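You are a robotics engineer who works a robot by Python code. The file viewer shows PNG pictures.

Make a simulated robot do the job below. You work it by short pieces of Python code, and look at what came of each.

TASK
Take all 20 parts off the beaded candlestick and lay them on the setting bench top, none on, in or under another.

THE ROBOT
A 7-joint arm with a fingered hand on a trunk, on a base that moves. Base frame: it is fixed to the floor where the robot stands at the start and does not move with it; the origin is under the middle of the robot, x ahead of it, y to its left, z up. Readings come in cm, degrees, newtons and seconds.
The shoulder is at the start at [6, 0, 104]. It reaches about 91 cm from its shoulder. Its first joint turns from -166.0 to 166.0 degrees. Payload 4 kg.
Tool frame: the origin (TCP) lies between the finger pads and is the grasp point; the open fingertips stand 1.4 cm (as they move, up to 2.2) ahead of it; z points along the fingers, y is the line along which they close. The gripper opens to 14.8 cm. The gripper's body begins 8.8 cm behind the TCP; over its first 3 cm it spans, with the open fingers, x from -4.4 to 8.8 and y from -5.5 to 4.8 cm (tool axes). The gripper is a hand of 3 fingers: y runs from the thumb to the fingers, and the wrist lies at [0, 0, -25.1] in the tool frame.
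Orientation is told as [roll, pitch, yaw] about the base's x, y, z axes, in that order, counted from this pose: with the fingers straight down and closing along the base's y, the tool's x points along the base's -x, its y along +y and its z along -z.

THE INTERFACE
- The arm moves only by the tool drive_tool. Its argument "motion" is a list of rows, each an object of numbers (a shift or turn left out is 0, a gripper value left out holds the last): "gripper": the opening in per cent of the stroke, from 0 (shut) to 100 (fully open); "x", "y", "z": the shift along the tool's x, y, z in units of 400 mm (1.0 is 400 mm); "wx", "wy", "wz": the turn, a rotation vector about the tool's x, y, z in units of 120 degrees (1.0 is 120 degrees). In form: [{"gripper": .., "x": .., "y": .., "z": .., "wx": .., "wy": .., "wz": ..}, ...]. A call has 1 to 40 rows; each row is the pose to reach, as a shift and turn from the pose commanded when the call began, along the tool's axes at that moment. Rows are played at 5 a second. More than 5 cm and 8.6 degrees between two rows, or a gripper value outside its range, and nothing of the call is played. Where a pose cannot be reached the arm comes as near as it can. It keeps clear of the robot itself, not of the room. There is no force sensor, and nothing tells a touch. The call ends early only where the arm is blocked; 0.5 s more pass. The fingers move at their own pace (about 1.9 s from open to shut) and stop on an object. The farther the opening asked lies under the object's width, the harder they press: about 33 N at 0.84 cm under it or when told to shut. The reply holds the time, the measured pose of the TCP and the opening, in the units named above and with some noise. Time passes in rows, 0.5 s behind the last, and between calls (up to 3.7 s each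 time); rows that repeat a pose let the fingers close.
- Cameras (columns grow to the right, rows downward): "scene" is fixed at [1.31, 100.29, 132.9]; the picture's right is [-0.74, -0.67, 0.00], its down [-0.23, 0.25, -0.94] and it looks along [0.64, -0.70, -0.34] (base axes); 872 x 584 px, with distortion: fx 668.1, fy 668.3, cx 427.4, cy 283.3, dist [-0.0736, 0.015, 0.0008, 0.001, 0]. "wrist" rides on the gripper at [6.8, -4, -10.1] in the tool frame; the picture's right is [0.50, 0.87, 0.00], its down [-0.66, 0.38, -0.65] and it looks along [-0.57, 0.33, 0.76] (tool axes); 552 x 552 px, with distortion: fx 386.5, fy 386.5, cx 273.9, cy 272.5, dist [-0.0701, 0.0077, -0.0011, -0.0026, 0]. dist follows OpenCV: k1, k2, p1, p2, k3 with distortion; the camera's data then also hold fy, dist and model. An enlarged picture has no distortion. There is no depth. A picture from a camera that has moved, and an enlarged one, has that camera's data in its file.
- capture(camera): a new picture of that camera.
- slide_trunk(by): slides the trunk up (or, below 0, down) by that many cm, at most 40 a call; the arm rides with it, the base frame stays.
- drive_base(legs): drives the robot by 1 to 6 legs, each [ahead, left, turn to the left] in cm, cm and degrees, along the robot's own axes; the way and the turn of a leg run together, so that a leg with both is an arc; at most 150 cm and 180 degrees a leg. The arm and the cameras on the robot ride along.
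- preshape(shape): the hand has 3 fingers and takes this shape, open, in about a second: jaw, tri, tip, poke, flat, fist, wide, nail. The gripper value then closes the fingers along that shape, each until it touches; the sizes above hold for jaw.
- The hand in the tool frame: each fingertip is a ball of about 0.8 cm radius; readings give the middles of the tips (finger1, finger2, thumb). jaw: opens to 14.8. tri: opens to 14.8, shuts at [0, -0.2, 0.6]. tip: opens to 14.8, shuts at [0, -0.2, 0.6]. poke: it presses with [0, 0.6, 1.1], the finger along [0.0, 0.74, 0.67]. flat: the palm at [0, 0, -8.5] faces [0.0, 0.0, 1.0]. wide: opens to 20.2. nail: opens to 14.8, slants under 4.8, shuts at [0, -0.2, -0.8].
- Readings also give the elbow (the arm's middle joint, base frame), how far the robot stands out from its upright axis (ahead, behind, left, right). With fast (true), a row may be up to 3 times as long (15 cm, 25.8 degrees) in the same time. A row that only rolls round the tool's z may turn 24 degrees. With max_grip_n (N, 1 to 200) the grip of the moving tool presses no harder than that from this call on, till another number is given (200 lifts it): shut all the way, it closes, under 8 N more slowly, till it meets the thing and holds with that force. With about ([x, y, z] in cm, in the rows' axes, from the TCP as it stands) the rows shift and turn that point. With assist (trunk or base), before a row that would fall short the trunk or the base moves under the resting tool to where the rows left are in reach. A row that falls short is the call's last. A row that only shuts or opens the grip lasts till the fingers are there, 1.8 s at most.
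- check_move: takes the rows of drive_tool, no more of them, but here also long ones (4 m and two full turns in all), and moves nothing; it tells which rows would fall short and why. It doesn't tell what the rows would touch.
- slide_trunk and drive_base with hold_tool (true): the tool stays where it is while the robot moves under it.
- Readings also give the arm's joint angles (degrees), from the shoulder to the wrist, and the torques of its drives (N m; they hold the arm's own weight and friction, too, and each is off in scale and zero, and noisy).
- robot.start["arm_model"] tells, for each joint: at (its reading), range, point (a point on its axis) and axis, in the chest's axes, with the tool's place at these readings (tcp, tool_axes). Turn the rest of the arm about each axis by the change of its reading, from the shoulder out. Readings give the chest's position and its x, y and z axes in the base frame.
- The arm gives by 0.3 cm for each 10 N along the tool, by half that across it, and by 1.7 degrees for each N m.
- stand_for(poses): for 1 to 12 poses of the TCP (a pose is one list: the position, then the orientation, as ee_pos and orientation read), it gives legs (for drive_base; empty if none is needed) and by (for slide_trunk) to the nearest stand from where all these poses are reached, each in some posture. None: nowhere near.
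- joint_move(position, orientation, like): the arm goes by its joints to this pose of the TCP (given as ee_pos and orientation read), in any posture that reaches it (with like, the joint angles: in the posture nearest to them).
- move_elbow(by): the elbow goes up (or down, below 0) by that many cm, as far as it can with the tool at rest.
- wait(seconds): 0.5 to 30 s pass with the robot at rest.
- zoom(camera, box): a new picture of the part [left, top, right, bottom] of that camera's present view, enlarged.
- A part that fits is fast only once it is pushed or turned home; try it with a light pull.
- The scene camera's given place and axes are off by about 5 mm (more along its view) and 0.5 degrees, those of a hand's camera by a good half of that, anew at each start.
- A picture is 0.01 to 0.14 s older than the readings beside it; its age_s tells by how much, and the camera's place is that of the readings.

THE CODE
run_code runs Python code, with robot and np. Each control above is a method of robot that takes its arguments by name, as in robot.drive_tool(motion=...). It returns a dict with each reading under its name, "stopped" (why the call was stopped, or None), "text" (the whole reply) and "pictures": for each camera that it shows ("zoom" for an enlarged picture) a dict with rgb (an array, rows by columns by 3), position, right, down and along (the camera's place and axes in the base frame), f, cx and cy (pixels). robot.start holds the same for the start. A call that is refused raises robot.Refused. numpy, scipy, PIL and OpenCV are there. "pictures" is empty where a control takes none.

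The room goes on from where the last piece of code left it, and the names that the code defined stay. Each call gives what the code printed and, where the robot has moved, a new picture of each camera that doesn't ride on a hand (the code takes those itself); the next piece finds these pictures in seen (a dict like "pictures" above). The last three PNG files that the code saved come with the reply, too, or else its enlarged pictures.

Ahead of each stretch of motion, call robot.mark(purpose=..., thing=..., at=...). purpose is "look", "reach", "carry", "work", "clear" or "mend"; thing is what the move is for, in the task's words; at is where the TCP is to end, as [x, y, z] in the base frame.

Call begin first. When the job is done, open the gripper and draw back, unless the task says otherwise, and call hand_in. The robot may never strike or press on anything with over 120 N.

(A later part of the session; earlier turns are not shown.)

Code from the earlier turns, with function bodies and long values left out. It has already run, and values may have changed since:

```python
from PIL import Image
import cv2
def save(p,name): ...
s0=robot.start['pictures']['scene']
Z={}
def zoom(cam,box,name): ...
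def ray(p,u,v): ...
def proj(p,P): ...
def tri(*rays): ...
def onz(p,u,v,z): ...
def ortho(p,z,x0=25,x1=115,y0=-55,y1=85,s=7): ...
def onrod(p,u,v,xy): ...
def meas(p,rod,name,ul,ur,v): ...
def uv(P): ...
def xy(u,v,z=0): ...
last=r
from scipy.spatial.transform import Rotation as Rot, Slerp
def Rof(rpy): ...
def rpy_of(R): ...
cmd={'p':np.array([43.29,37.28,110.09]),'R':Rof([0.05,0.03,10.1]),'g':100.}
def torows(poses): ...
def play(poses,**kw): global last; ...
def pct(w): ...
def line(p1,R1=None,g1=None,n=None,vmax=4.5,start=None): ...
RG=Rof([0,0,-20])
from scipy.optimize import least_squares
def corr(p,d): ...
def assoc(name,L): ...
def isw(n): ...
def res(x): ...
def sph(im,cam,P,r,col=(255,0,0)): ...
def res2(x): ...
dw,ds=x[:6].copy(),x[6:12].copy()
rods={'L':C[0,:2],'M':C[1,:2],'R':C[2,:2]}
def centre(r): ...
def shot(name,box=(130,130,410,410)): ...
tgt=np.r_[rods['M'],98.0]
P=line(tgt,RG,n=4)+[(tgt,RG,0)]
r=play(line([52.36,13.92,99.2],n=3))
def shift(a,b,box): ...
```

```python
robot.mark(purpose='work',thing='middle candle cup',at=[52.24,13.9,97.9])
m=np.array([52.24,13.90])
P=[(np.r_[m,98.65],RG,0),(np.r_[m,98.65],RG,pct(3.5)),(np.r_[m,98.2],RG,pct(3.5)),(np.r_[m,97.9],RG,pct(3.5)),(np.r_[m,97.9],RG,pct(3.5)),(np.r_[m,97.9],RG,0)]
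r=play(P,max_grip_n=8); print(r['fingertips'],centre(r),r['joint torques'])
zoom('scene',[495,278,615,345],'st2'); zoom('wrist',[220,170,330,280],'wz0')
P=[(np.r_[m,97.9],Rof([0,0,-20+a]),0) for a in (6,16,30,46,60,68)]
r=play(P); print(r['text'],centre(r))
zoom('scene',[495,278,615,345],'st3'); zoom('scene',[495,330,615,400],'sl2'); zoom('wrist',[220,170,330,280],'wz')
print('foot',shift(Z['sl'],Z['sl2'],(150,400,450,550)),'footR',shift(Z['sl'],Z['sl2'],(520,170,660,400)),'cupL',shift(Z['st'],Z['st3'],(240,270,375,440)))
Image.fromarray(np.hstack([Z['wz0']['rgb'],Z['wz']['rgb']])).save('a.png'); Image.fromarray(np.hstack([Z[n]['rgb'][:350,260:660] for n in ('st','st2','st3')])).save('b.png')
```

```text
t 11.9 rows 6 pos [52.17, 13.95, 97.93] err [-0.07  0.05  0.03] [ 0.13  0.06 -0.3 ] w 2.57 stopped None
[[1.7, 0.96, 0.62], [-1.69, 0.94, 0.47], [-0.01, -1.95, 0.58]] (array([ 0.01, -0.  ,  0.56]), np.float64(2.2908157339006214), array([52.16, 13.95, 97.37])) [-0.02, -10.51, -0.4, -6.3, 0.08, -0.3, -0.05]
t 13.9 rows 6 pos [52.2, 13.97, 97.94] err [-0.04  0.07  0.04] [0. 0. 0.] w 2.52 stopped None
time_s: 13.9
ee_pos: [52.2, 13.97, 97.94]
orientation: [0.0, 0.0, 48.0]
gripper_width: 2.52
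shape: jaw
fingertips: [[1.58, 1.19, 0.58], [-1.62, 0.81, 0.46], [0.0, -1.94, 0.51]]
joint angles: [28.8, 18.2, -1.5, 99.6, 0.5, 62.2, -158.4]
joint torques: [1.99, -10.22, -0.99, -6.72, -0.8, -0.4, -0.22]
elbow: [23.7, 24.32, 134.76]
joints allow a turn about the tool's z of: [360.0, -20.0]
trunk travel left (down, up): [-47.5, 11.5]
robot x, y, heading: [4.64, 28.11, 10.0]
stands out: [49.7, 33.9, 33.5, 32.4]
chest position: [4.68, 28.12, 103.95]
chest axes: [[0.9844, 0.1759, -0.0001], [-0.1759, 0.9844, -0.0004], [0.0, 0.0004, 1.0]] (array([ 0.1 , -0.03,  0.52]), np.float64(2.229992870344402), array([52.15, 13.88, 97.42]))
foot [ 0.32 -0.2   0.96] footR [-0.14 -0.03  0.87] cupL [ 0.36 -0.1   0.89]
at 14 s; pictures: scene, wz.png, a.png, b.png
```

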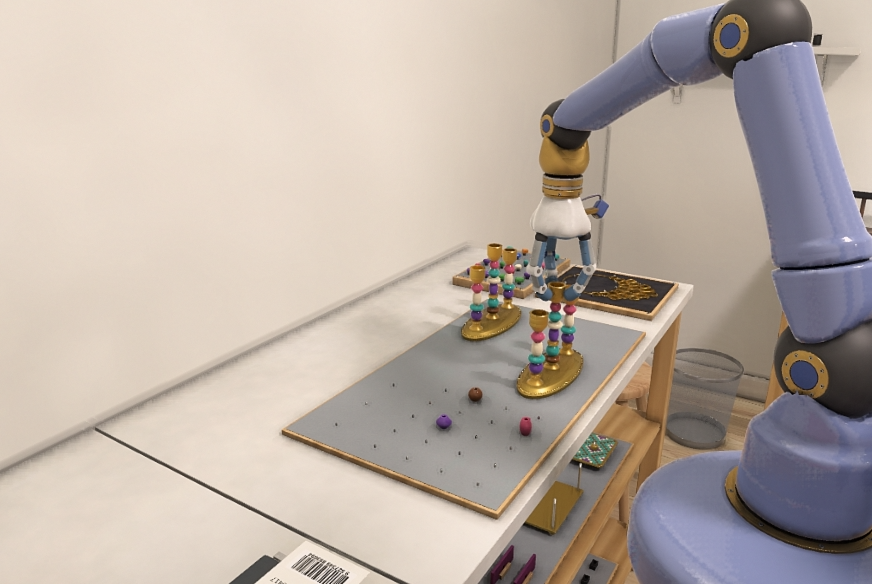

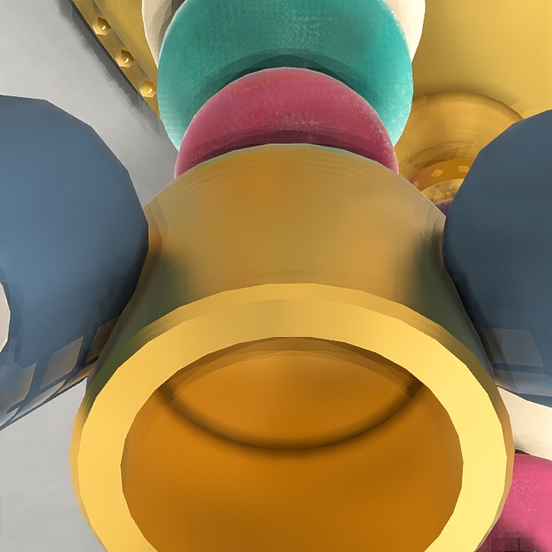

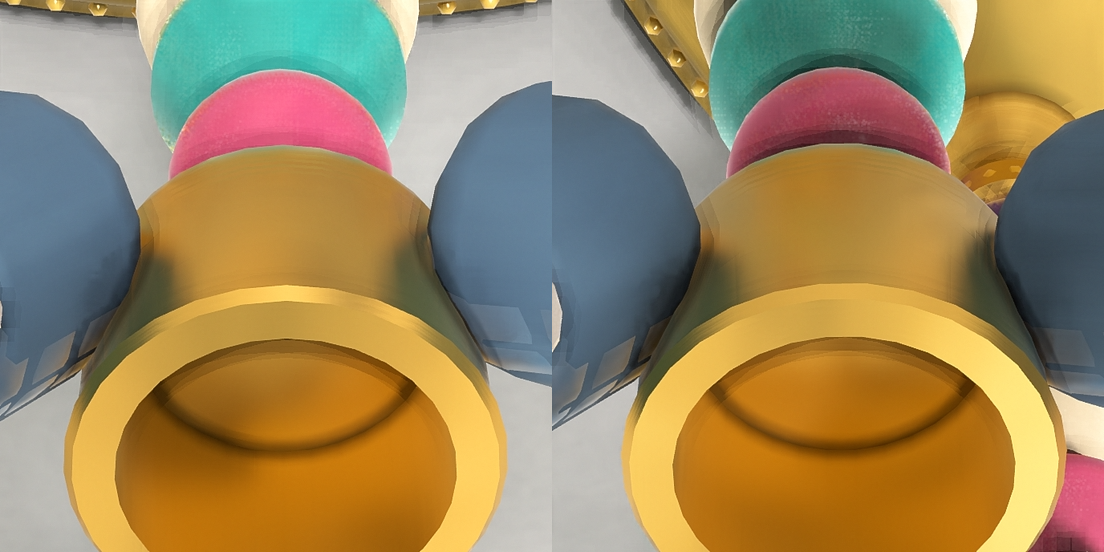

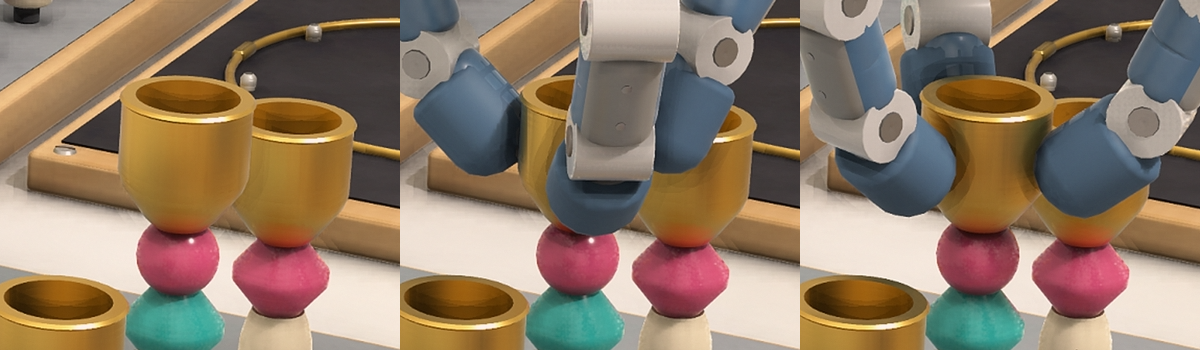

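```python
import matplotlib; matplotlib.use('Agg'); import matplotlib.pyplot as plt
from scipy.ndimage import map_coordinates, gaussian_filter
def rimprofile(p,c,rlo,rhi,angs):
    g=gaussian_filter(p['rgb'].astype(float).sum(2),0.8); out=[]
    rs=np.arange(rlo,rhi,0.25)
    for a_ in angs:
        xs=c[0]+rs*np.cos(a_); ys=c[1]+rs*np.sin(a_)*0.8
        v=map_coordinates(g,[ys,xs],order=1,mode='nearest'); d=np.gradient(v); i=d.argmax(); w=slice(max(i-6,0),i+7)
        out.append((rs[w]*d[w]).sum()/d[w].sum())
    return np.array(out)
angs=np.radians(np.arange(-205,25,0.5)); fig,ax=plt.subplots(2,1,figsize=(13,7))
for k,(n,c) in enumerate([('wz0',(286,472)),('wz',(292,471))]):
    pr=rimprofile(Z[n],c,158,182,angs); B=np.stack([f(j*angs) for j in range(0,5) for f in (np.cos,np.sin)],1)
    e=pr-B@np.linalg.lstsq(B,pr,rcond=None)[0]; ax[0].plot(np.degrees(angs),e,label=n)
ax[0].legend(); ax[1].axis('off'); fig.savefig('a.png')
print('cupM rim',shift(Z['st'],Z['st3'],(410,72,500,128)),'cup bottom/pink',shift(Z['st'],Z['st3'],(420,215,470,245)),'pink-teal',shift(Z['st'],Z['st3'],(400,275,480,370)))
Image.fromarray(np.hstack([cv2.resize(Z[n]['rgb'][60:300,360:540],None,fx=3,fy=3,interpolation=cv2.INTER_CUBIC) for n in ('st','st3')])).save('b.png')
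```

```text
Traceback (most recent call last):
  File "code21", line 1, in <module>
    import matplotlib; matplotlib.use('Agg'); import matplotlib.pyplot as plt
    ^^^^^^^^^^^^^^^^^
ModuleNotFoundError: No module named 'matplotlib'
at 14 s; pictures: none, as the robot has not moved
```

```python
from scipy.ndimage import map_coordinates, gaussian_filter
def rimprofile(p,c,rlo,rhi,angs):
    g=gaussian_filter(p['rgb'].astype(float).sum(2),0.8); out=[]
    rs=np.arange(rlo,rhi,0.25)
    for a_ in angs:
        xs=c[0]+rs*np.cos(a_); ys=c[1]+rs*np.sin(a_)*0.8
        v=map_coordinates(g,[ys,xs],order=1,mode='nearest'); d=np.gradient(v); i=d.argmax(); w=slice(max(i-6,0),i+7)
        out.append((rs[w]*d[w]).sum()/d[w].sum())
    return np.array(out)
angs=np.radians(np.arange(-205,25,0.5)); im=np.full((400,1000,3),255,np.uint8)
for k,(n,c) in enumerate([('wz0',(286,472)),('wz',(292,471))]):
    pr=rimprofile(Z[n],c,158,182,angs); B=np.stack([f(j*angs) for j in range(0,5) for f in (np.cos,np.sin)],1)
    e=pr-B@np.linalg.lstsq(B,pr,rcond=None)[0]
    cv2.polylines(im,[np.stack([np.arange(len(e))*2+20,200-e*100],1).astype(np.int32)],False,[(255,0,0),(0,0,255)][k],1,cv2.LINE_AA)
Image.fromarray(im).save('a.png')
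print('cupM rim',shift(Z['st'],Z['st3'],(410,72,500,128)),'cup bottom/pink',shift(Z['st'],Z['st3'],(420,215,470,245)),'pink-teal',shift(Z['st'],Z['st3'],(400,275,480,370)))
Image.fromarray(np.hstack([cv2.resize(Z[n]['rgb'][60:300,360:540],None,fx=3,fy=3,interpolation=cv2.INTER_CUBIC) for n in ('st','st3')])).save('b.png')
```

```text
cupM rim [-0.25 -0.67  0.9 ] cup bottom/pink [3.68 1.36 0.6 ] pink-teal [ 0.04 -0.21  0.96]
at 14 s; pictures: a.png, b.png
```

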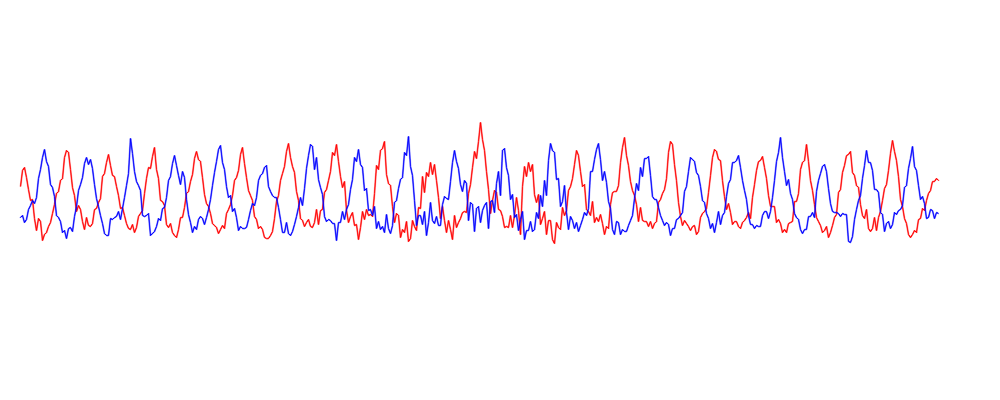

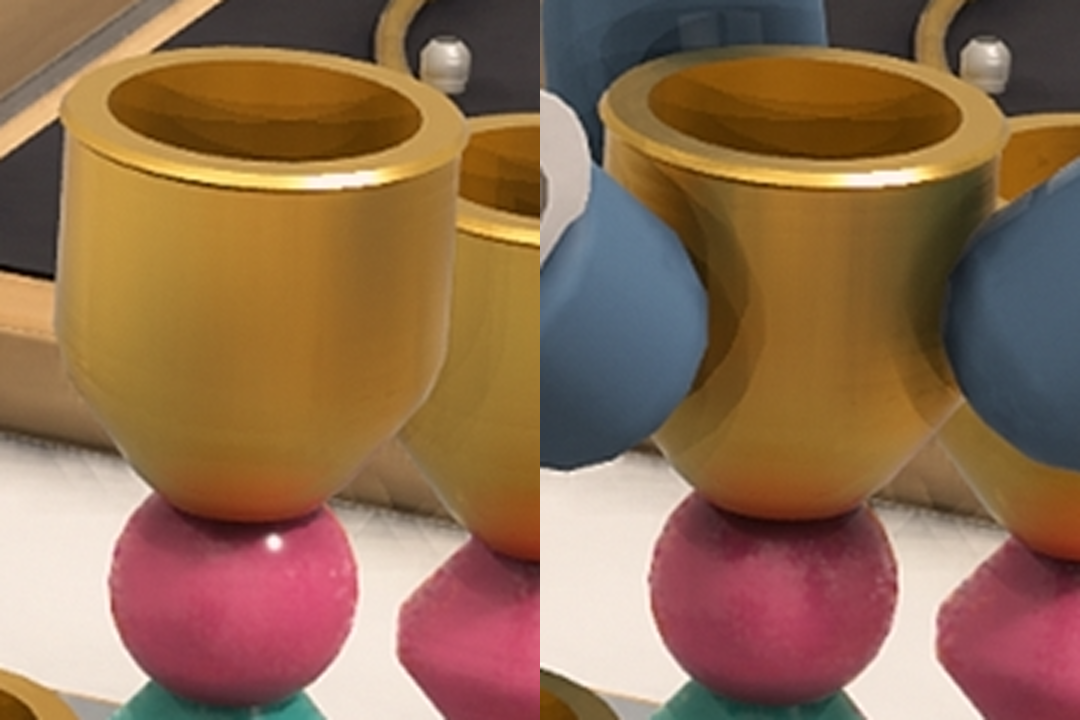

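```python
def spin_rows(a0,a1,g,step=23.5):
    # angles in degrees, to the left (counter-clockwise from above) from the pose at the call's start
    D=abs(a1-a0); n=int(np.ceil((D+step)/step))
    w=np.ones(n); w[0]=w[-1]=0.5; s=np.cumsum(w)/w.sum()
    return [{'gripper':float(g),'wz':float(-(a0+(a1-a0)*t)/120)} for t in s]
def playrows(rows,ang,**kw):
    global last
    r=robot.drive_tool(motion=rows,**kw); last=r
    cmd['R']=Rot.from_euler('z',ang,degrees=True).as_matrix()@cmd['R']; cmd['g']=rows[-1]['gripper']
    print('t',r['time_s'],'rows',len(rows),'pos',r['ee_pos'],r['orientation'],'w',r['gripper_width'],'stopped',r['stopped'],'j',r['joint angles'],'tq',r['joint torques'])
    return r
go=pct(3.6)
rows=[{'gripper':go}]+spin_rows(0,-305,go)+[{'gripper':go,'wz':305/120},{'gripper':0.,'wz':305/120}]+spin_rows(-305,-8,0)
print(len(rows),robot.check_move(motion=rows)['text'])
r=playrows(rows,-8,max_grip_n=12); print(r['fingertips'],centre(r))
zoom('scene',[495,278,615,345],'st3'); zoom('scene',[495,330,615,400],'sl2'); zoom('wrist',[220,170,330,280],'wz')
print('foot',shift(Z['sl'],Z['sl2'],(150,400,450,550)),'footR',shift(Z['sl'],Z['sl2'],(520,170,660,400)),'cupL',shift(Z['st'],Z['st3'],(240,270,375,440)),'cupM rim',shift(Z['st'],Z['st3'],(410,72,500,128)))
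```

```text
31 every row is in reach
fingertips at the last pose, as now bent (base frame): [[50.2, 13.8, 97.3], [52.9, 15.5, 97.4], [53.4, 12.4, 97.5]]
t 22.4 rows 31 pos [52.24, 13.92, 97.97] [0.1, -0.1, 40.0] w 2.33 stopped None j [27.6, 18.3, -3.1, 99.5, 1.3, 62.3, -151.1] tq [1.6, -10.57, -0.97, -5.54, -0.55, -0.16, -0.11]
[[1.77, 0.87, 0.57], [-1.62, 1.02, 0.5], [0.0, -1.9, 0.64]] (array([0.03, 0.03, 0.57]), np.float64(2.257603987922397), array([52.2 , 13.92, 97.4 ]))
foot [ 0.5  -0.24  0.96] footR [-0.13 -0.09  0.87] cupL [ 0.57 -0.05  0.89] cupM rim [-0.24 -2.7   0.89]
at 23 s; pictures: scene, st3.png, sl2.png, wz.png
```

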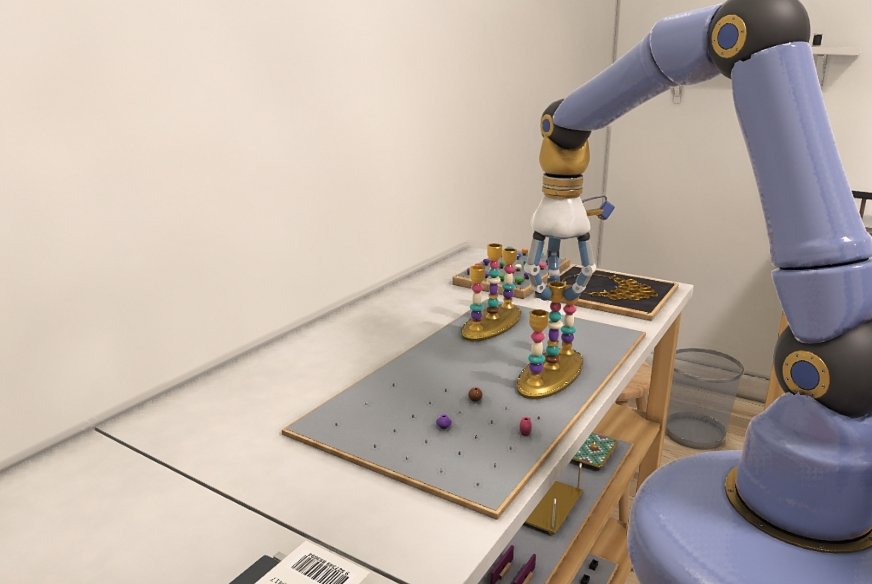

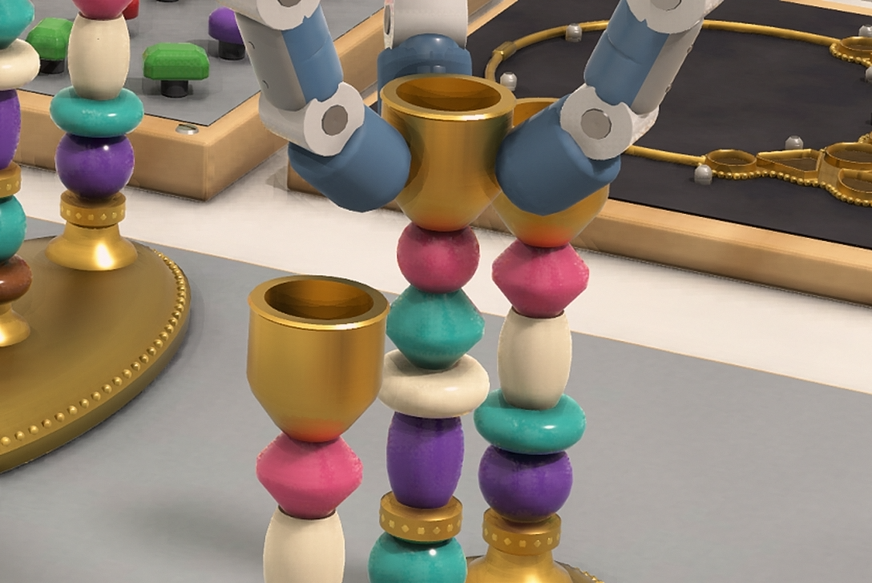

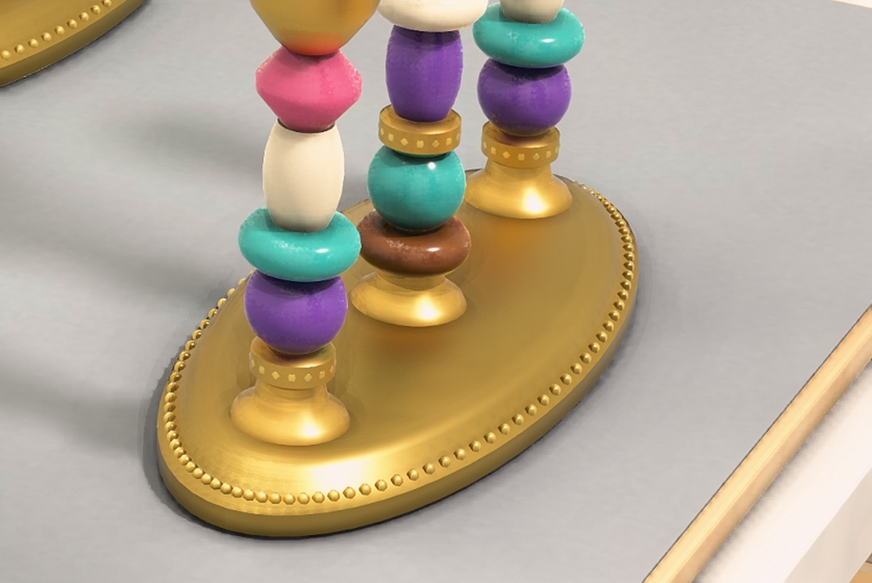

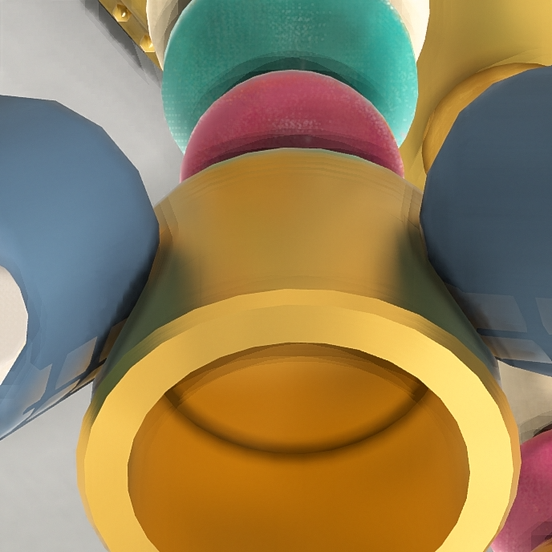

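```python
r=play([(cmd['p']+[0,0,0.25],cmd['R'],0)]); print(r['joint torques'])
def chk():
    zoom('scene',[495,330,615,400],'sl2'); zoom('scene',[495,278,615,345],'st3')
    print('foot',shift(Z['sl'],Z['sl2'],(150,400,450,550)),'footR',shift(Z['sl'],Z['sl2'],(520,170,660,400)),'cupL',shift(Z['st'],Z['st3'],(240,270,375,440)),'cupM rim',shift(Z['st'],Z['st3'],(410,72,500,128)))
chk()
```

```text
t 23.0 rows 1 pos [52.12, 13.92, 98.11] err [-0.12  0.02 -0.04] [ 0.21 -0.09 -0.1 ] w 2.33 stopped None
[1.3, -12.85, -0.89, -7.76, -0.46, 0.13, -0.14]
foot [ 0.6  -0.28  0.96] footR [-0.07 -0.15  0.87] cupL [ 0.94 -0.12  0.88] cupM rim [-0.01 -2.8   0.89]
at 24 s; pictures: scene, sl2.png, st3.png
```

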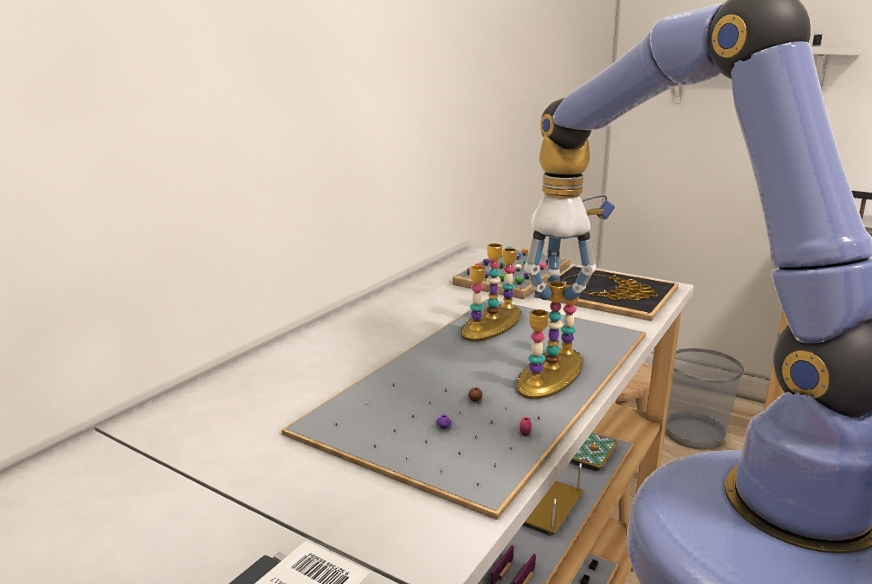

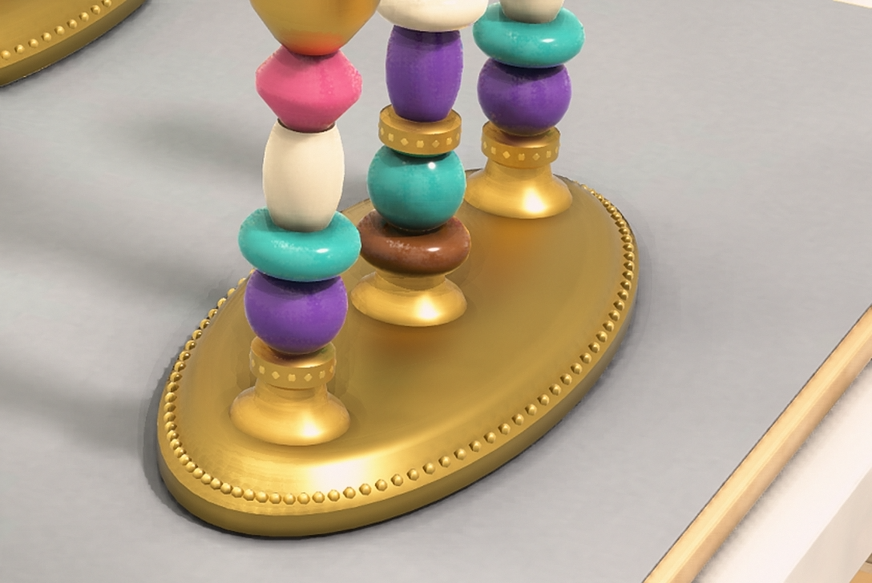

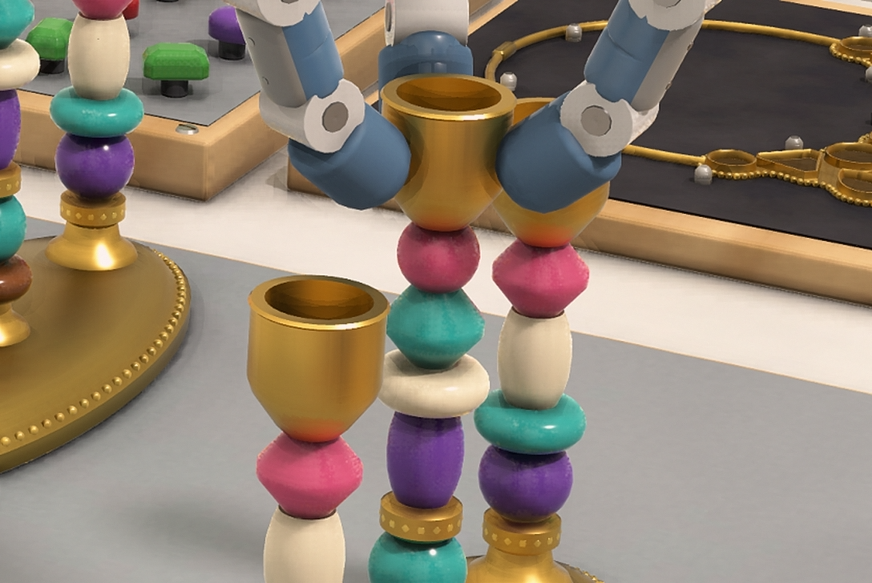

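```python
def stroke(back,fwd,down,up,force=10):
    go=pct(3.6); z1=down/40; z2=(down-up)/40
    rows=[{'gripper':go}]+[{'gripper':go,'z':z1,'wz':6/120}]+[dict(r_,z=z1) for r_ in spin_rows(-6,-back,go)]
    rows+=[{'gripper':0.,'wz':back/120,'z':z1},{'gripper':0.,'wz':(back-6)/120,'z':z2}]+[dict(r_,z=z2) for r_ in spin_rows(-back+6,fwd-back,0)]
    r=playrows(rows,fwd-back,max_grip_n=force); cmd['p']=cmd['p']+[0,0,up-down]; return r
r=stroke(300,300,0.2,0.25); print(centre(r)); chk()
```

```text
t 33.1 rows 32 pos [52.14, 13.92, 98.2] [0.2, -0.1, 39.9] w 2.34 stopped None j [28.2, 18.0, -2.5, 99.5, 1.2, 62.6, -151.0] tq [-0.01, -11.77, 0.12, -7.13, 0.23, -0.41, -0.11]
(array([-0.01,  0.  ,  0.52]), np.float64(2.2462104861008134), array([52.15, 13.93, 97.68]))
foot [ 0.8  -0.35  0.96] footR [-0.01 -0.26  0.86] cupL [ 0.79 -0.2   0.88] cupM rim [ 0.33 -5.27  0.86]
at 33 s; pictures: scene, sl2.png, st3.png
```

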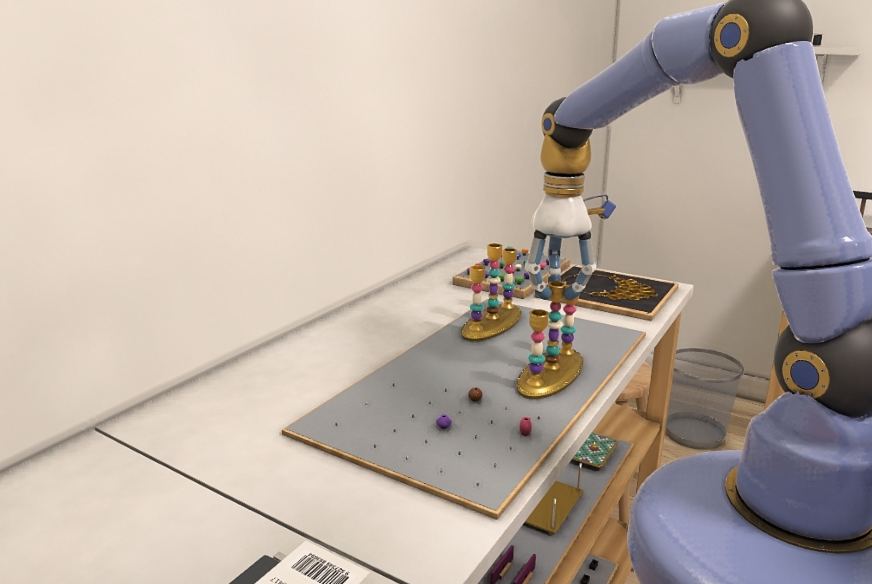

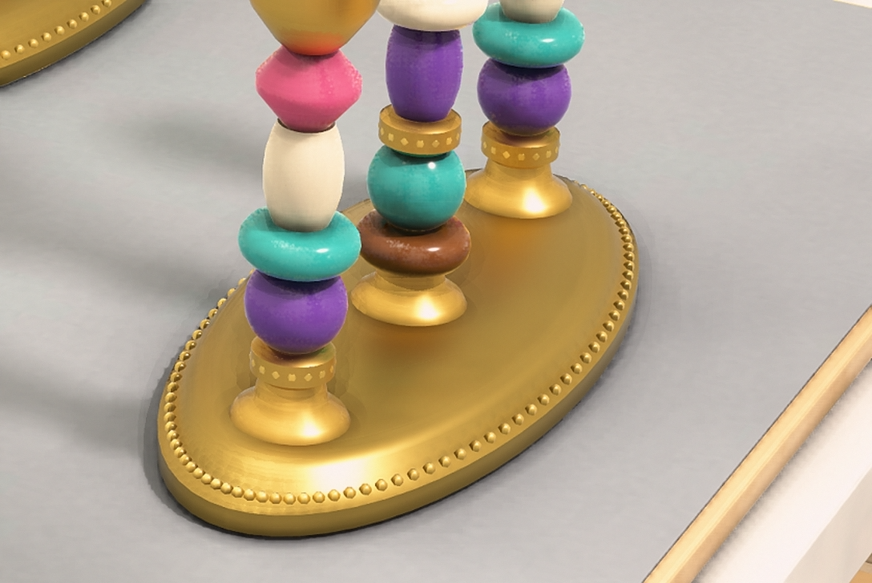

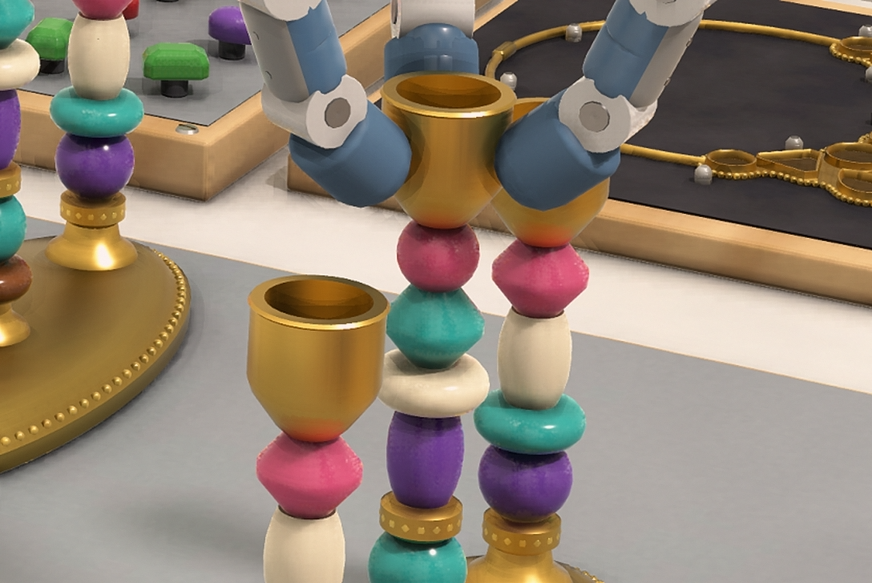

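```python
def stroke(back,fwd,down,up,force=10):
    go=pct(3.6); z1=down/40; z2=(down-up)/40
    rows=[{'gripper':go}]+[{'gripper':go,'z':z1,'wz':6/120}]+[dict(r_,z=z1) for r_ in spin_rows(-6,-back,go)]
    rows+=[{'gripper':0.,'wz':back/120,'z':z1}]+[dict(r_,z=z1) for r_ in spin_rows(-back,fwd-back-(6 if up else 0),0)]
    if up: rows+=[{'gripper':0.,'wz':(back-fwd)/120,'z':z2}]
    r=playrows(rows,fwd-back,max_grip_n=force); cmd['p']=cmd['p']+[0,0,up-down]; return r
r=stroke(300,300,0.2,0.3); print(centre(r)); chk()
```

```text
t 42.1 rows 32 pos [52.07, 13.93, 98.13] [0.2, 0.1, 40.0] w 2.29 stopped None j [27.4, 18.1, -3.5, 99.1, 1.2, 63.0, -151.1] tq [0.06, -12.42, -0.36, -7.84, -0.14, -0.21, -0.06]
(array([0.03, 0.03, 0.55]), np.float64(2.2916597696863503), array([52.03, 13.93, 97.58]))
foot [ 0.71 -0.39  0.96] footR [-0.13 -0.32  0.86] cupL [ 0.79 -0.18  0.88] cupM rim [ 0.27 -7.93  0.89]
at 42 s; pictures: scene, sl2.png, st3.png
```

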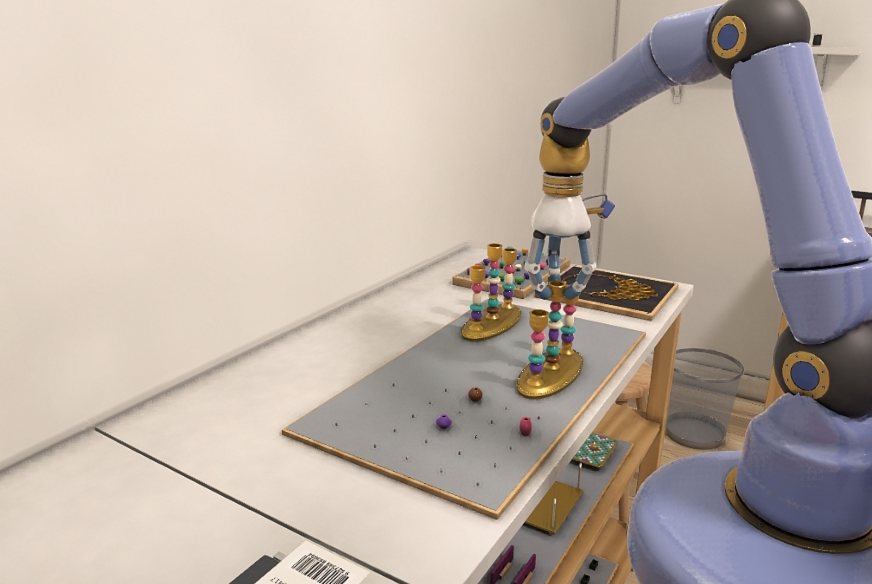

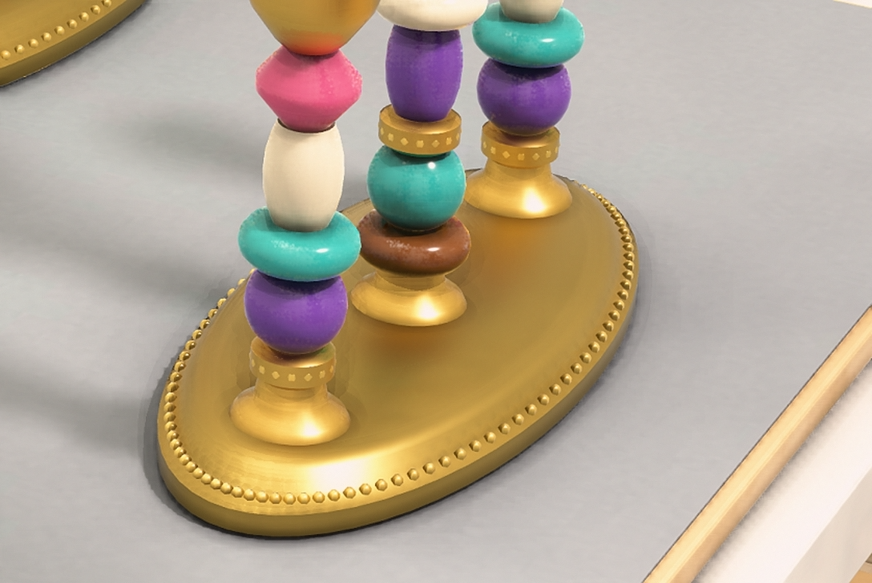

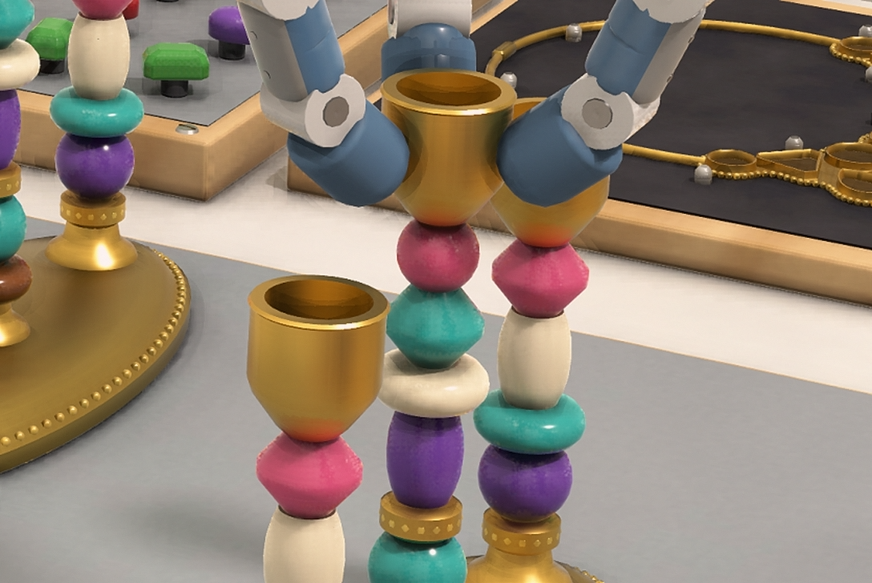

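```python
tot=960
for k in range(3):
    prev=Z['st3']; r=stroke(300,300,0.24,0.3); tot+=300
    zoom('scene',[495,278,615,345],'st3'); s=shift(prev,Z['st3'],(410,62,500,118)); print(tot,'rise px',s)
    if r['stopped'] or not (-4.5<s[1]<-1.8): break
zoom('scene',[535,278,575,318],'cz')
```

```text
t 51.2 rows 32 pos [52.04, 13.93, 98.17] [-0.2, 0.2, 40.0] w 2.46 stopped None j [28.3, 17.9, -2.1, 99.4, 0.4, 62.6, -150.3] tq [-0.38, -12.13, 0.14, -8.22, 0.17, -0.26, -0.11]
1260 rise px [ 0.34 -2.66  0.97]
t 59.9 rows 32 pos [52.29, 13.96, 98.61] [-0.1, 0.0, 39.8] w 2.23 stopped None j [30.0, 17.8, -0.1, 99.2, -0.2, 63.0, -149.7] tq [-0.46, -10.9, 0.15, -6.19, 0.02, -0.28, -0.1]
1560 rise px [ -6.41 -14.     0.56]
at 60 s; pictures: scene, st3.png, cz.png
```

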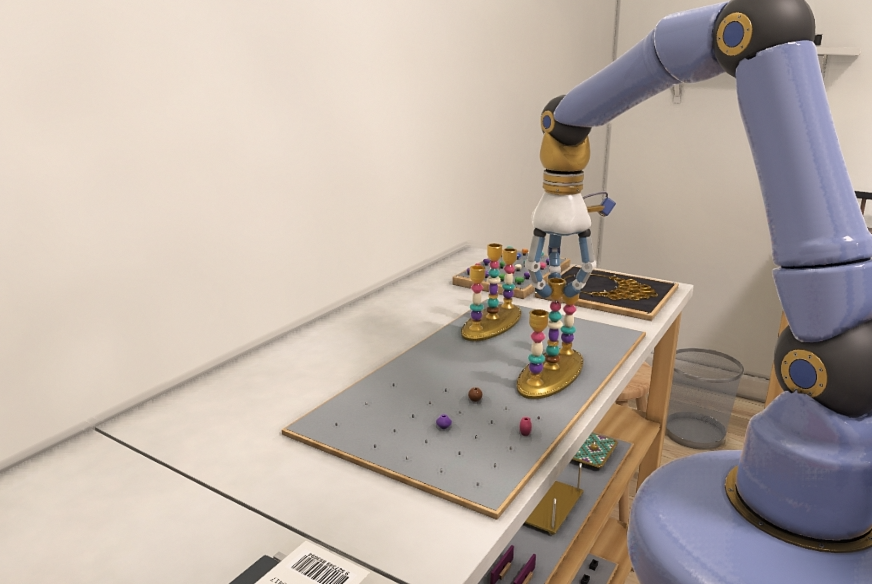

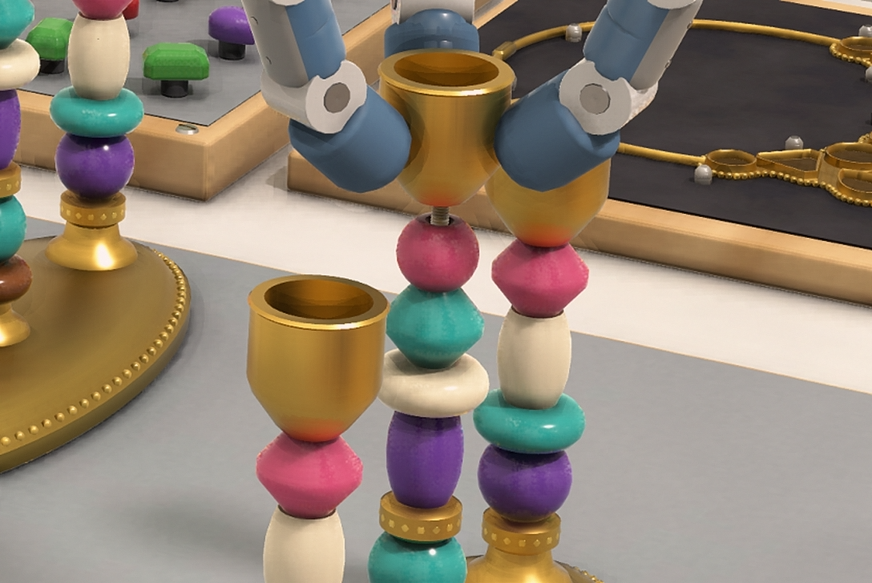

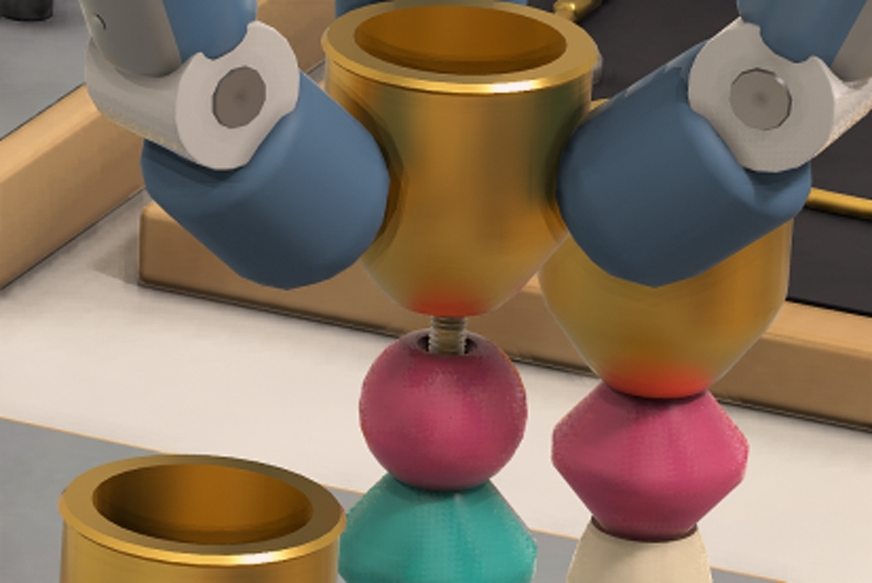

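```python
ZT=81.82
# name, rod, kind, width, height, centre z on the rod, grip height over the part's bottom
parts=[('middle candle cup','M','cup',2.9,2.9,96.9,1.9),('pink round bead','M','round',1.8,1.68,94.67,0.92),('left candle cup','L','cup',2.9,2.9,94.4,1.9),('right candle cup','R','cup',2.9,2.9,94.4,1.9),
('teal bicone bead','M','bicone',2.2,1.8,93.0,0.92),('pink bicone bead','L','bicone',2.2,1.8,92.06,0.92),('pink bicone bead','R','bicone',2.2,1.8,92.06,0.92),('cream disc bead','M','disc',2.5,1.0,91.62,0.9),
('cream barrel bead','L','barrel',1.7,2.3,89.95,1.25),('cream barrel bead','R','barrel',1.7,2.3,89.95,1.25),('purple barrel bead','M','barrel',1.7,2.3,89.95,1.25),('gold spacer','M','spacer',1.85,0.6,88.46,0.9),
('teal disc bead','L','disc',2.6,1.0,88.35,0.9),('teal disc bead','R','disc',2.6,1.0,88.35,0.9),('teal round bead','M','round',2.2,2.06,87.13,1.15),('purple round bead','L','round',2.2,2.06,86.88,1.1),('purple round bead','R','round',2.2,2.06,86.88,1.1),
('gold spacer','L','spacer',1.85,0.6,85.53,0.9),('gold spacer','R','spacer',1.85,0.6,85.53,0.9),('brown disc bead','M','disc',2.5,1.0,85.66,0.9)]
W=np.array([p[3] for p in parts]); H=np.array([p[4] for p in parts]); G=np.array([p[6] for p in parts])
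prof=np.array([[0,0,0.85],[0.6,0.45,1.0],[1.2,0.9,1.05],[1.7,1.4,1.05],[2.1,2.4,1.05],[2.5,3.4,1.05]])
isround=np.array([p[2] in('round','bicone') for p in parts])
def clear(X):
    # X: 20 x (u,v,yaw relative to bench); returns finger-part clearances, finger-board, part-part
    ang=np.radians(X[:,2:3]+np.array([30,150,270]))
    rad=(W/2+1.1)[:,None,None]+prof[None,None,:,0]
    fu=X[:,0,None,None]+rad*np.cos(ang)[:,:,None]; fv=X[:,1,None,None]+rad*np.sin(ang)[:,:,None]; fz=G[:,None,None]+prof[None,None,:,1]+0*fu
    dh=np.hypot(fu[...,None]-X[:,0],fv[...,None]-X[:,1])
    dc=np.hypot(np.maximum(dh-W/2,0),np.maximum(fz[...,None]-H,0))+np.minimum(dh-W/2,0)*(fz[...,None]<H)
    dsph=np.hypot(dh,np.maximum(fz[...,None]-H/2,0))-W/2
    d=np.where(isround,dsph,dc)-prof[None,None,:,2,None]
    d=d.min((1,2)); I,J=np.tril_indices(20,-1)
    db=(np.hypot(np.maximum(fv-40.6,0),np.maximum(fz-1.0,0))-prof[None,None,:,2]).min((1,2))
    dp=np.hypot(X[I,0]-X[J,0],X[I,1]-X[J,1])-(W[I]+W[J])/2
    return d[I,J],db,dp
def cost(x,yaws):
    X=np.c_[x.reshape(20,2),yaws]; a_,b_,c_=clear(X)
    reach=np.hypot(X[:,0]-15.5,X[:,1]-26.9)
    umin=np.where(H<1.1,48.0,52.0)
    return np.r_[np.maximum(0.9-a_,0),np.maximum(0.6-b_,0),np.maximum(2.0-c_,0),3*np.maximum(reach-64,0),3*np.maximum(X[:,1]-52.0,0),3*np.maximum(umin-X[:,0],0),3*np.maximum(43-X[:,1],0)]
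rng=np.random.default_rng(0); best={}
import time; t0=time.time()
for yw in (-30,-60,0,30):
  for trial in range(6):
    x0=np.c_[np.linspace(77,48,20)+rng.normal(0,0.7,20),np.array([[44,52,48],[52,44,48],[48,44,52]][trial%3]*7)[:20]+rng.normal(0,0.7,20)]
    yaws=np.full(20,yw,float); s=least_squares(cost,x0.ravel(),args=(yaws,),max_nfev=40)
    if yw not in best or s.cost<best[yw][0]: best[yw]=(s.cost,np.c_[s.x.reshape(20,2),yaws])
  X=best[yw][1]; print(yw,round(best[yw][0],3),[round(float(v.min()),2) for v in clear(X)],round(time.time()-t0))
```

```text
-30 6.76 [-0.07, -0.63, 1.22] 11
-60 1.932 [0.2, 0.06, 1.73] 21
0 3.354 [0.12, -0.45, 1.72] 31
30 4.357 [0.19, -0.45, 1.09] 42
at 60 s; pictures: none, as the robot has not moved
```

```python
def cost2(x):
    X=x.reshape(20,3).copy(); X[:,2]*=20
    return np.r_[cost(X[:,:2].ravel(),X[:,2]),0.002*(X[:,2]+30),0.1*np.maximum(np.abs(X[:,2]+25)-65,0)]
res_=[]; t0=time.time()
for trial in range(16):
    if trial==0: x0=best[-60][1].copy()
    else:
        pat=[[44,52,48],[52,44,48],[48,44,52],[44,48,52]][trial%4]
        x0=np.c_[np.linspace(77,48,20)+rng.normal(0,0.6,20),np.array(pat*7)[:20]+rng.normal(0,0.6,20),rng.choice([-60,-60,0],20)+rng.normal(0,8,20)]
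    x0[:,2]/=20; s=least_squares(cost2,x0.ravel(),max_nfev=40); X=s.x.reshape(20,3).copy(); X[:,2]*=20; res_.append((s.cost,X))
    if time.time()-t0>75: break
res_.sort(key=lambda t:t[0]); print([round(c,2) for c,_ in res_]); X=res_[0][1]; print([round(float(v.min()),2) for v in clear(X)]); print(X)
```

```text
[np.float64(0.54), np.float64(0.62), np.float64(0.65), np.float64(0.97), np.float64(1.05), np.float64(1.59), np.float64(1.59), np.float64(1.8), np.float64(1.82), np.float64(1.85), np.float64(1.96), np.float64(2.03), np.float64(2.22), np.float64(2.73), np.float64(3.58), np.float64(3.61)]
[0.63, 0.36, 1.63]
[[ 77.46  42.99 -59.84]
 [ 74.82  46.27 -28.56]
 [ 74.4   52.02 -13.41]
 [ 72.08  42.98 -67.29]
 [ 71.7   48.83 -30.35]
 [ 68.69  52.02   4.33]
 [ 68.13  45.14 -13.13]
 [ 65.53  48.74 -45.28]
 [ 63.09  52.02 -41.98]
 [ 64.73  43.16 -59.98]
 [ 62.26  46.01 -33.19]
 [ 59.45  51.84 -75.34]
 [ 59.05  43.56 -60.  ]
 [ 57.76  48.1  -22.14]
 [ 55.03  52.02  -2.71]
 [ 54.09  44.33 -72.96]
 [ 51.98  48.96 -24.42]
 [ 48.61  52.01 -32.02]
 [ 49.96  43.39 -60.01]
 [ 47.98  46.94 -43.17]]
at 60 s; pictures: none, as the robot has not moved
```

```python
LAY=X.copy()
def bez(P0,P1,P2,P3,n=120):
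    t=np.linspace(0,1,n)[:,None]; return (1-t)**3*P0+3*(1-t)**2*t*P1+3*(1-t)*t*t*P2+t**3*P3
def seg(a,b,n=40): return np.linspace(a,b,n)
UP=np.array([0,0,1.])
def timed(pts,vlim,Rs,gs,acc=1.1,rotmax=7.8):
    # pts N x 3, vlim cm per row, Rs list of rotations, gs openings
    d=np.linalg.norm(np.diff(pts,axis=0),axis=1); keep=np.r_[True,d>1e-6]
    pts,vlim,gs=pts[keep],np.array(vlim,float)[keep],np.array(gs)[keep]; Rs=Rs[keep]
    d=np.linalg.norm(np.diff(pts,axis=0),axis=1); s=np.r_[0,np.cumsum(d)]
    da=np.degrees((Rs[:-1].inv()*Rs[1:]).magnitude()); v=vlim.copy()
    v[1:]=np.minimum(v[1:],rotmax*d/np.maximum(da,1e-9))
    T=np.diff(pts,axis=0)/d[:,None]; k=np.linalg.norm(np.diff(T,axis=0),axis=1)/(0.5*(d[1:]+d[:-1]))
    v[1:-1]=np.minimum(v[1:-1],np.maximum(np.sqrt(2.0/np.maximum(k,1e-6)),1.5))
    v[0]=min(v[0],0.25); v[-1]=min(v[-1],0.15)
    for i in range(1,len(v)): v[i]=min(v[i],np.sqrt(v[i-1]**2+2*acc*d[i-1]))
    for i in range(len(v)-2,-1,-1): v[i]=min(v[i],np.sqrt(v[i+1]**2+2*acc*d[i]))
    t=np.r_[0,np.cumsum(2*d/(v[1:]+v[:-1]))]; n=int(np.ceil(t[-1])); tt=np.arange(1,n+1)*t[-1]/n
    ss=np.minimum(np.interp(tt,t,s),s[-1]); sl_=Slerp(s,Rs)(ss).as_matrix()
    return [(np.array([np.interp(q,s,pts[:,j]) for j in range(3)]),sl_[i],float(np.interp(q,s,gs))) for i,q in enumerate(ss)]
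def blend(Ra,Rb,f): 
    rv=Rot.from_matrix(Ra.T@Rb).as_rotvec(); return Rot.from_matrix(Ra)*Rot.from_rotvec(np.outer(f,rv))
def ramp(s,a,b):
    t=np.clip((s-a)/(b-a),0,1); return 0.5*t+0.5*t*t*(3-2*t)
def route(p0,Ra,g0,z0,p1,Rb,g1,z1,h0,h1,v0=2.2,v1=1.2,gspan=(0.1,0.6)):
    # straight up to z0, an arch, straight down from z1
    a=np.r_[p0[:2],z0]; b=np.r_[p1[:2],z1]
    A=seg(p0,a); B=bez(a,a+UP*h0,b+UP*h1,b); C_=seg(b,p1)
    sB=np.r_[0,np.cumsum(np.linalg.norm(np.diff(B,axis=0),axis=1))]; sB/=sB[-1]
    f=np.r_[np.zeros(40),ramp(sB,0.04,0.96),np.ones(40)]; fg=np.r_[np.zeros(40),ramp(sB,*gspan),np.ones(40)]
    return timed(np.vstack([A,B,C_]),np.r_[np.full(40,v0),np.full(120,4.7),np.full(40,v1)],blend(Ra,Rb,f),g0+(g1-g0)*fg)
def place_pose(i,z): return xy(LAY[i,0],LAY[i,1],z),Rof([0,0,LAY[i,2]+10.1])
p1,R1=place_pose(0,85.3)
P=route(cmd['p'],cmd['R'],0,cmd['p'][2]+1.5,p1,R1,0,87.0,5,13,v0=1.0)
print(len(P)); print(np.array([np.r_[uv(p),p[2]] for p,_,_ in P]).T); print(robot.check_move(motion=torows(P))['text'])
```

```text
20
[[ 53.87  53.88  54.48  55.8   57.68  59.85  61.76  63.5   65.15  66.75  68.33  69.93  71.57  73.29  75.14  76.6   77.31  77.46  77.46  77.46]
 [  4.52   4.54   5.53   7.68  10.73  14.28  17.39  20.23  22.92  25.53  28.11  30.71  33.38  36.19  39.21  41.58  42.74  42.99  42.99  42.99]
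 [ 99.12 100.08 101.09 101.65 101.84 101.7  101.37 100.93 100.4   99.77  99.04  98.16  97.08  95.67  93.64  91.16  88.8   87.09  85.94  85.3 ]]
every row is in reach
fingertips at the last pose, as now bent (base frame): [[68.4, 57.6, 84.7], [70.6, 55.2, 84.7], [67.3, 54.6, 84.7]]
at 60 s; pictures: scene
```

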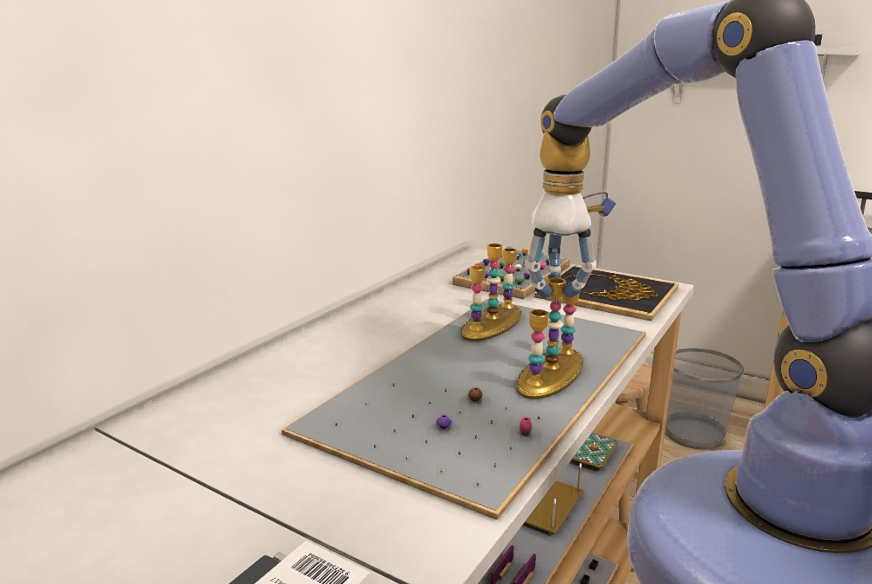

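```python
robot.mark(purpose='carry',thing='middle candle cup',at=[float(v) for v in np.r_[p1[:2],84.35]])
r=play(P); print(r['text'],centre(r))
def szoom(P,name,half=32):
    u,v=proj(corr(s0,ds),P)[0]; return corr(zoom('scene',[int(u-half*1.5),int(v-half),int(u+half*1.5),int(v+half)],name),ds)
c1=szoom(np.r_[p1[:2],83.5],'pl'); zoom('scene',[495,278,615,345],'st4'); cw=corr(shot('wg',(170,130,400,360)),dw)
```

```text
t 64.4 rows 20 pos [68.87, 55.84, 85.38] err [ 0.15 -0.07  0.08] [ 0.14 -0.01  0.04] w 2.27 stopped None
time_s: 64.4
ee_pos: [68.87, 55.84, 85.38]
orientation: [0.1, 0.1, -49.7]
gripper_width: 2.27
shape: jaw
fingertips: [[1.56, 0.99, 0.63], [-1.7, 1.08, 0.55], [0.03, -1.87, 0.67]]
joint angles: [-17.0, 64.7, -7.3, 40.3, 7.0, 75.3, -18.1]
joint torques: [0.15, -17.4, -0.44, -6.63, 0.05, -0.03, -0.07]
elbow: [39.08, 43.29, 115.09]
joints allow a turn about the tool's z of: [200.0, -160.0]
trunk travel left (down, up): [-47.5, 11.5]
robot x, y, heading: [4.64, 28.1, 10.0]
stands out: [73.9, 33.9, 33.4, 30.9]
chest position: [4.69, 28.06, 104.08]
chest axes: [[0.9844, 0.1757, -0.0001], [-0.1757, 0.9844, -0.0001], [0.0001, 0.0001, 1.0]] (array([-0.1 ,  0.04,  0.62]), np.float64(2.2234723714943105), array([68.96, 55.79, 84.76]))
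at 64 s; pictures: scene, pl.png, st4.png, wg.png
```

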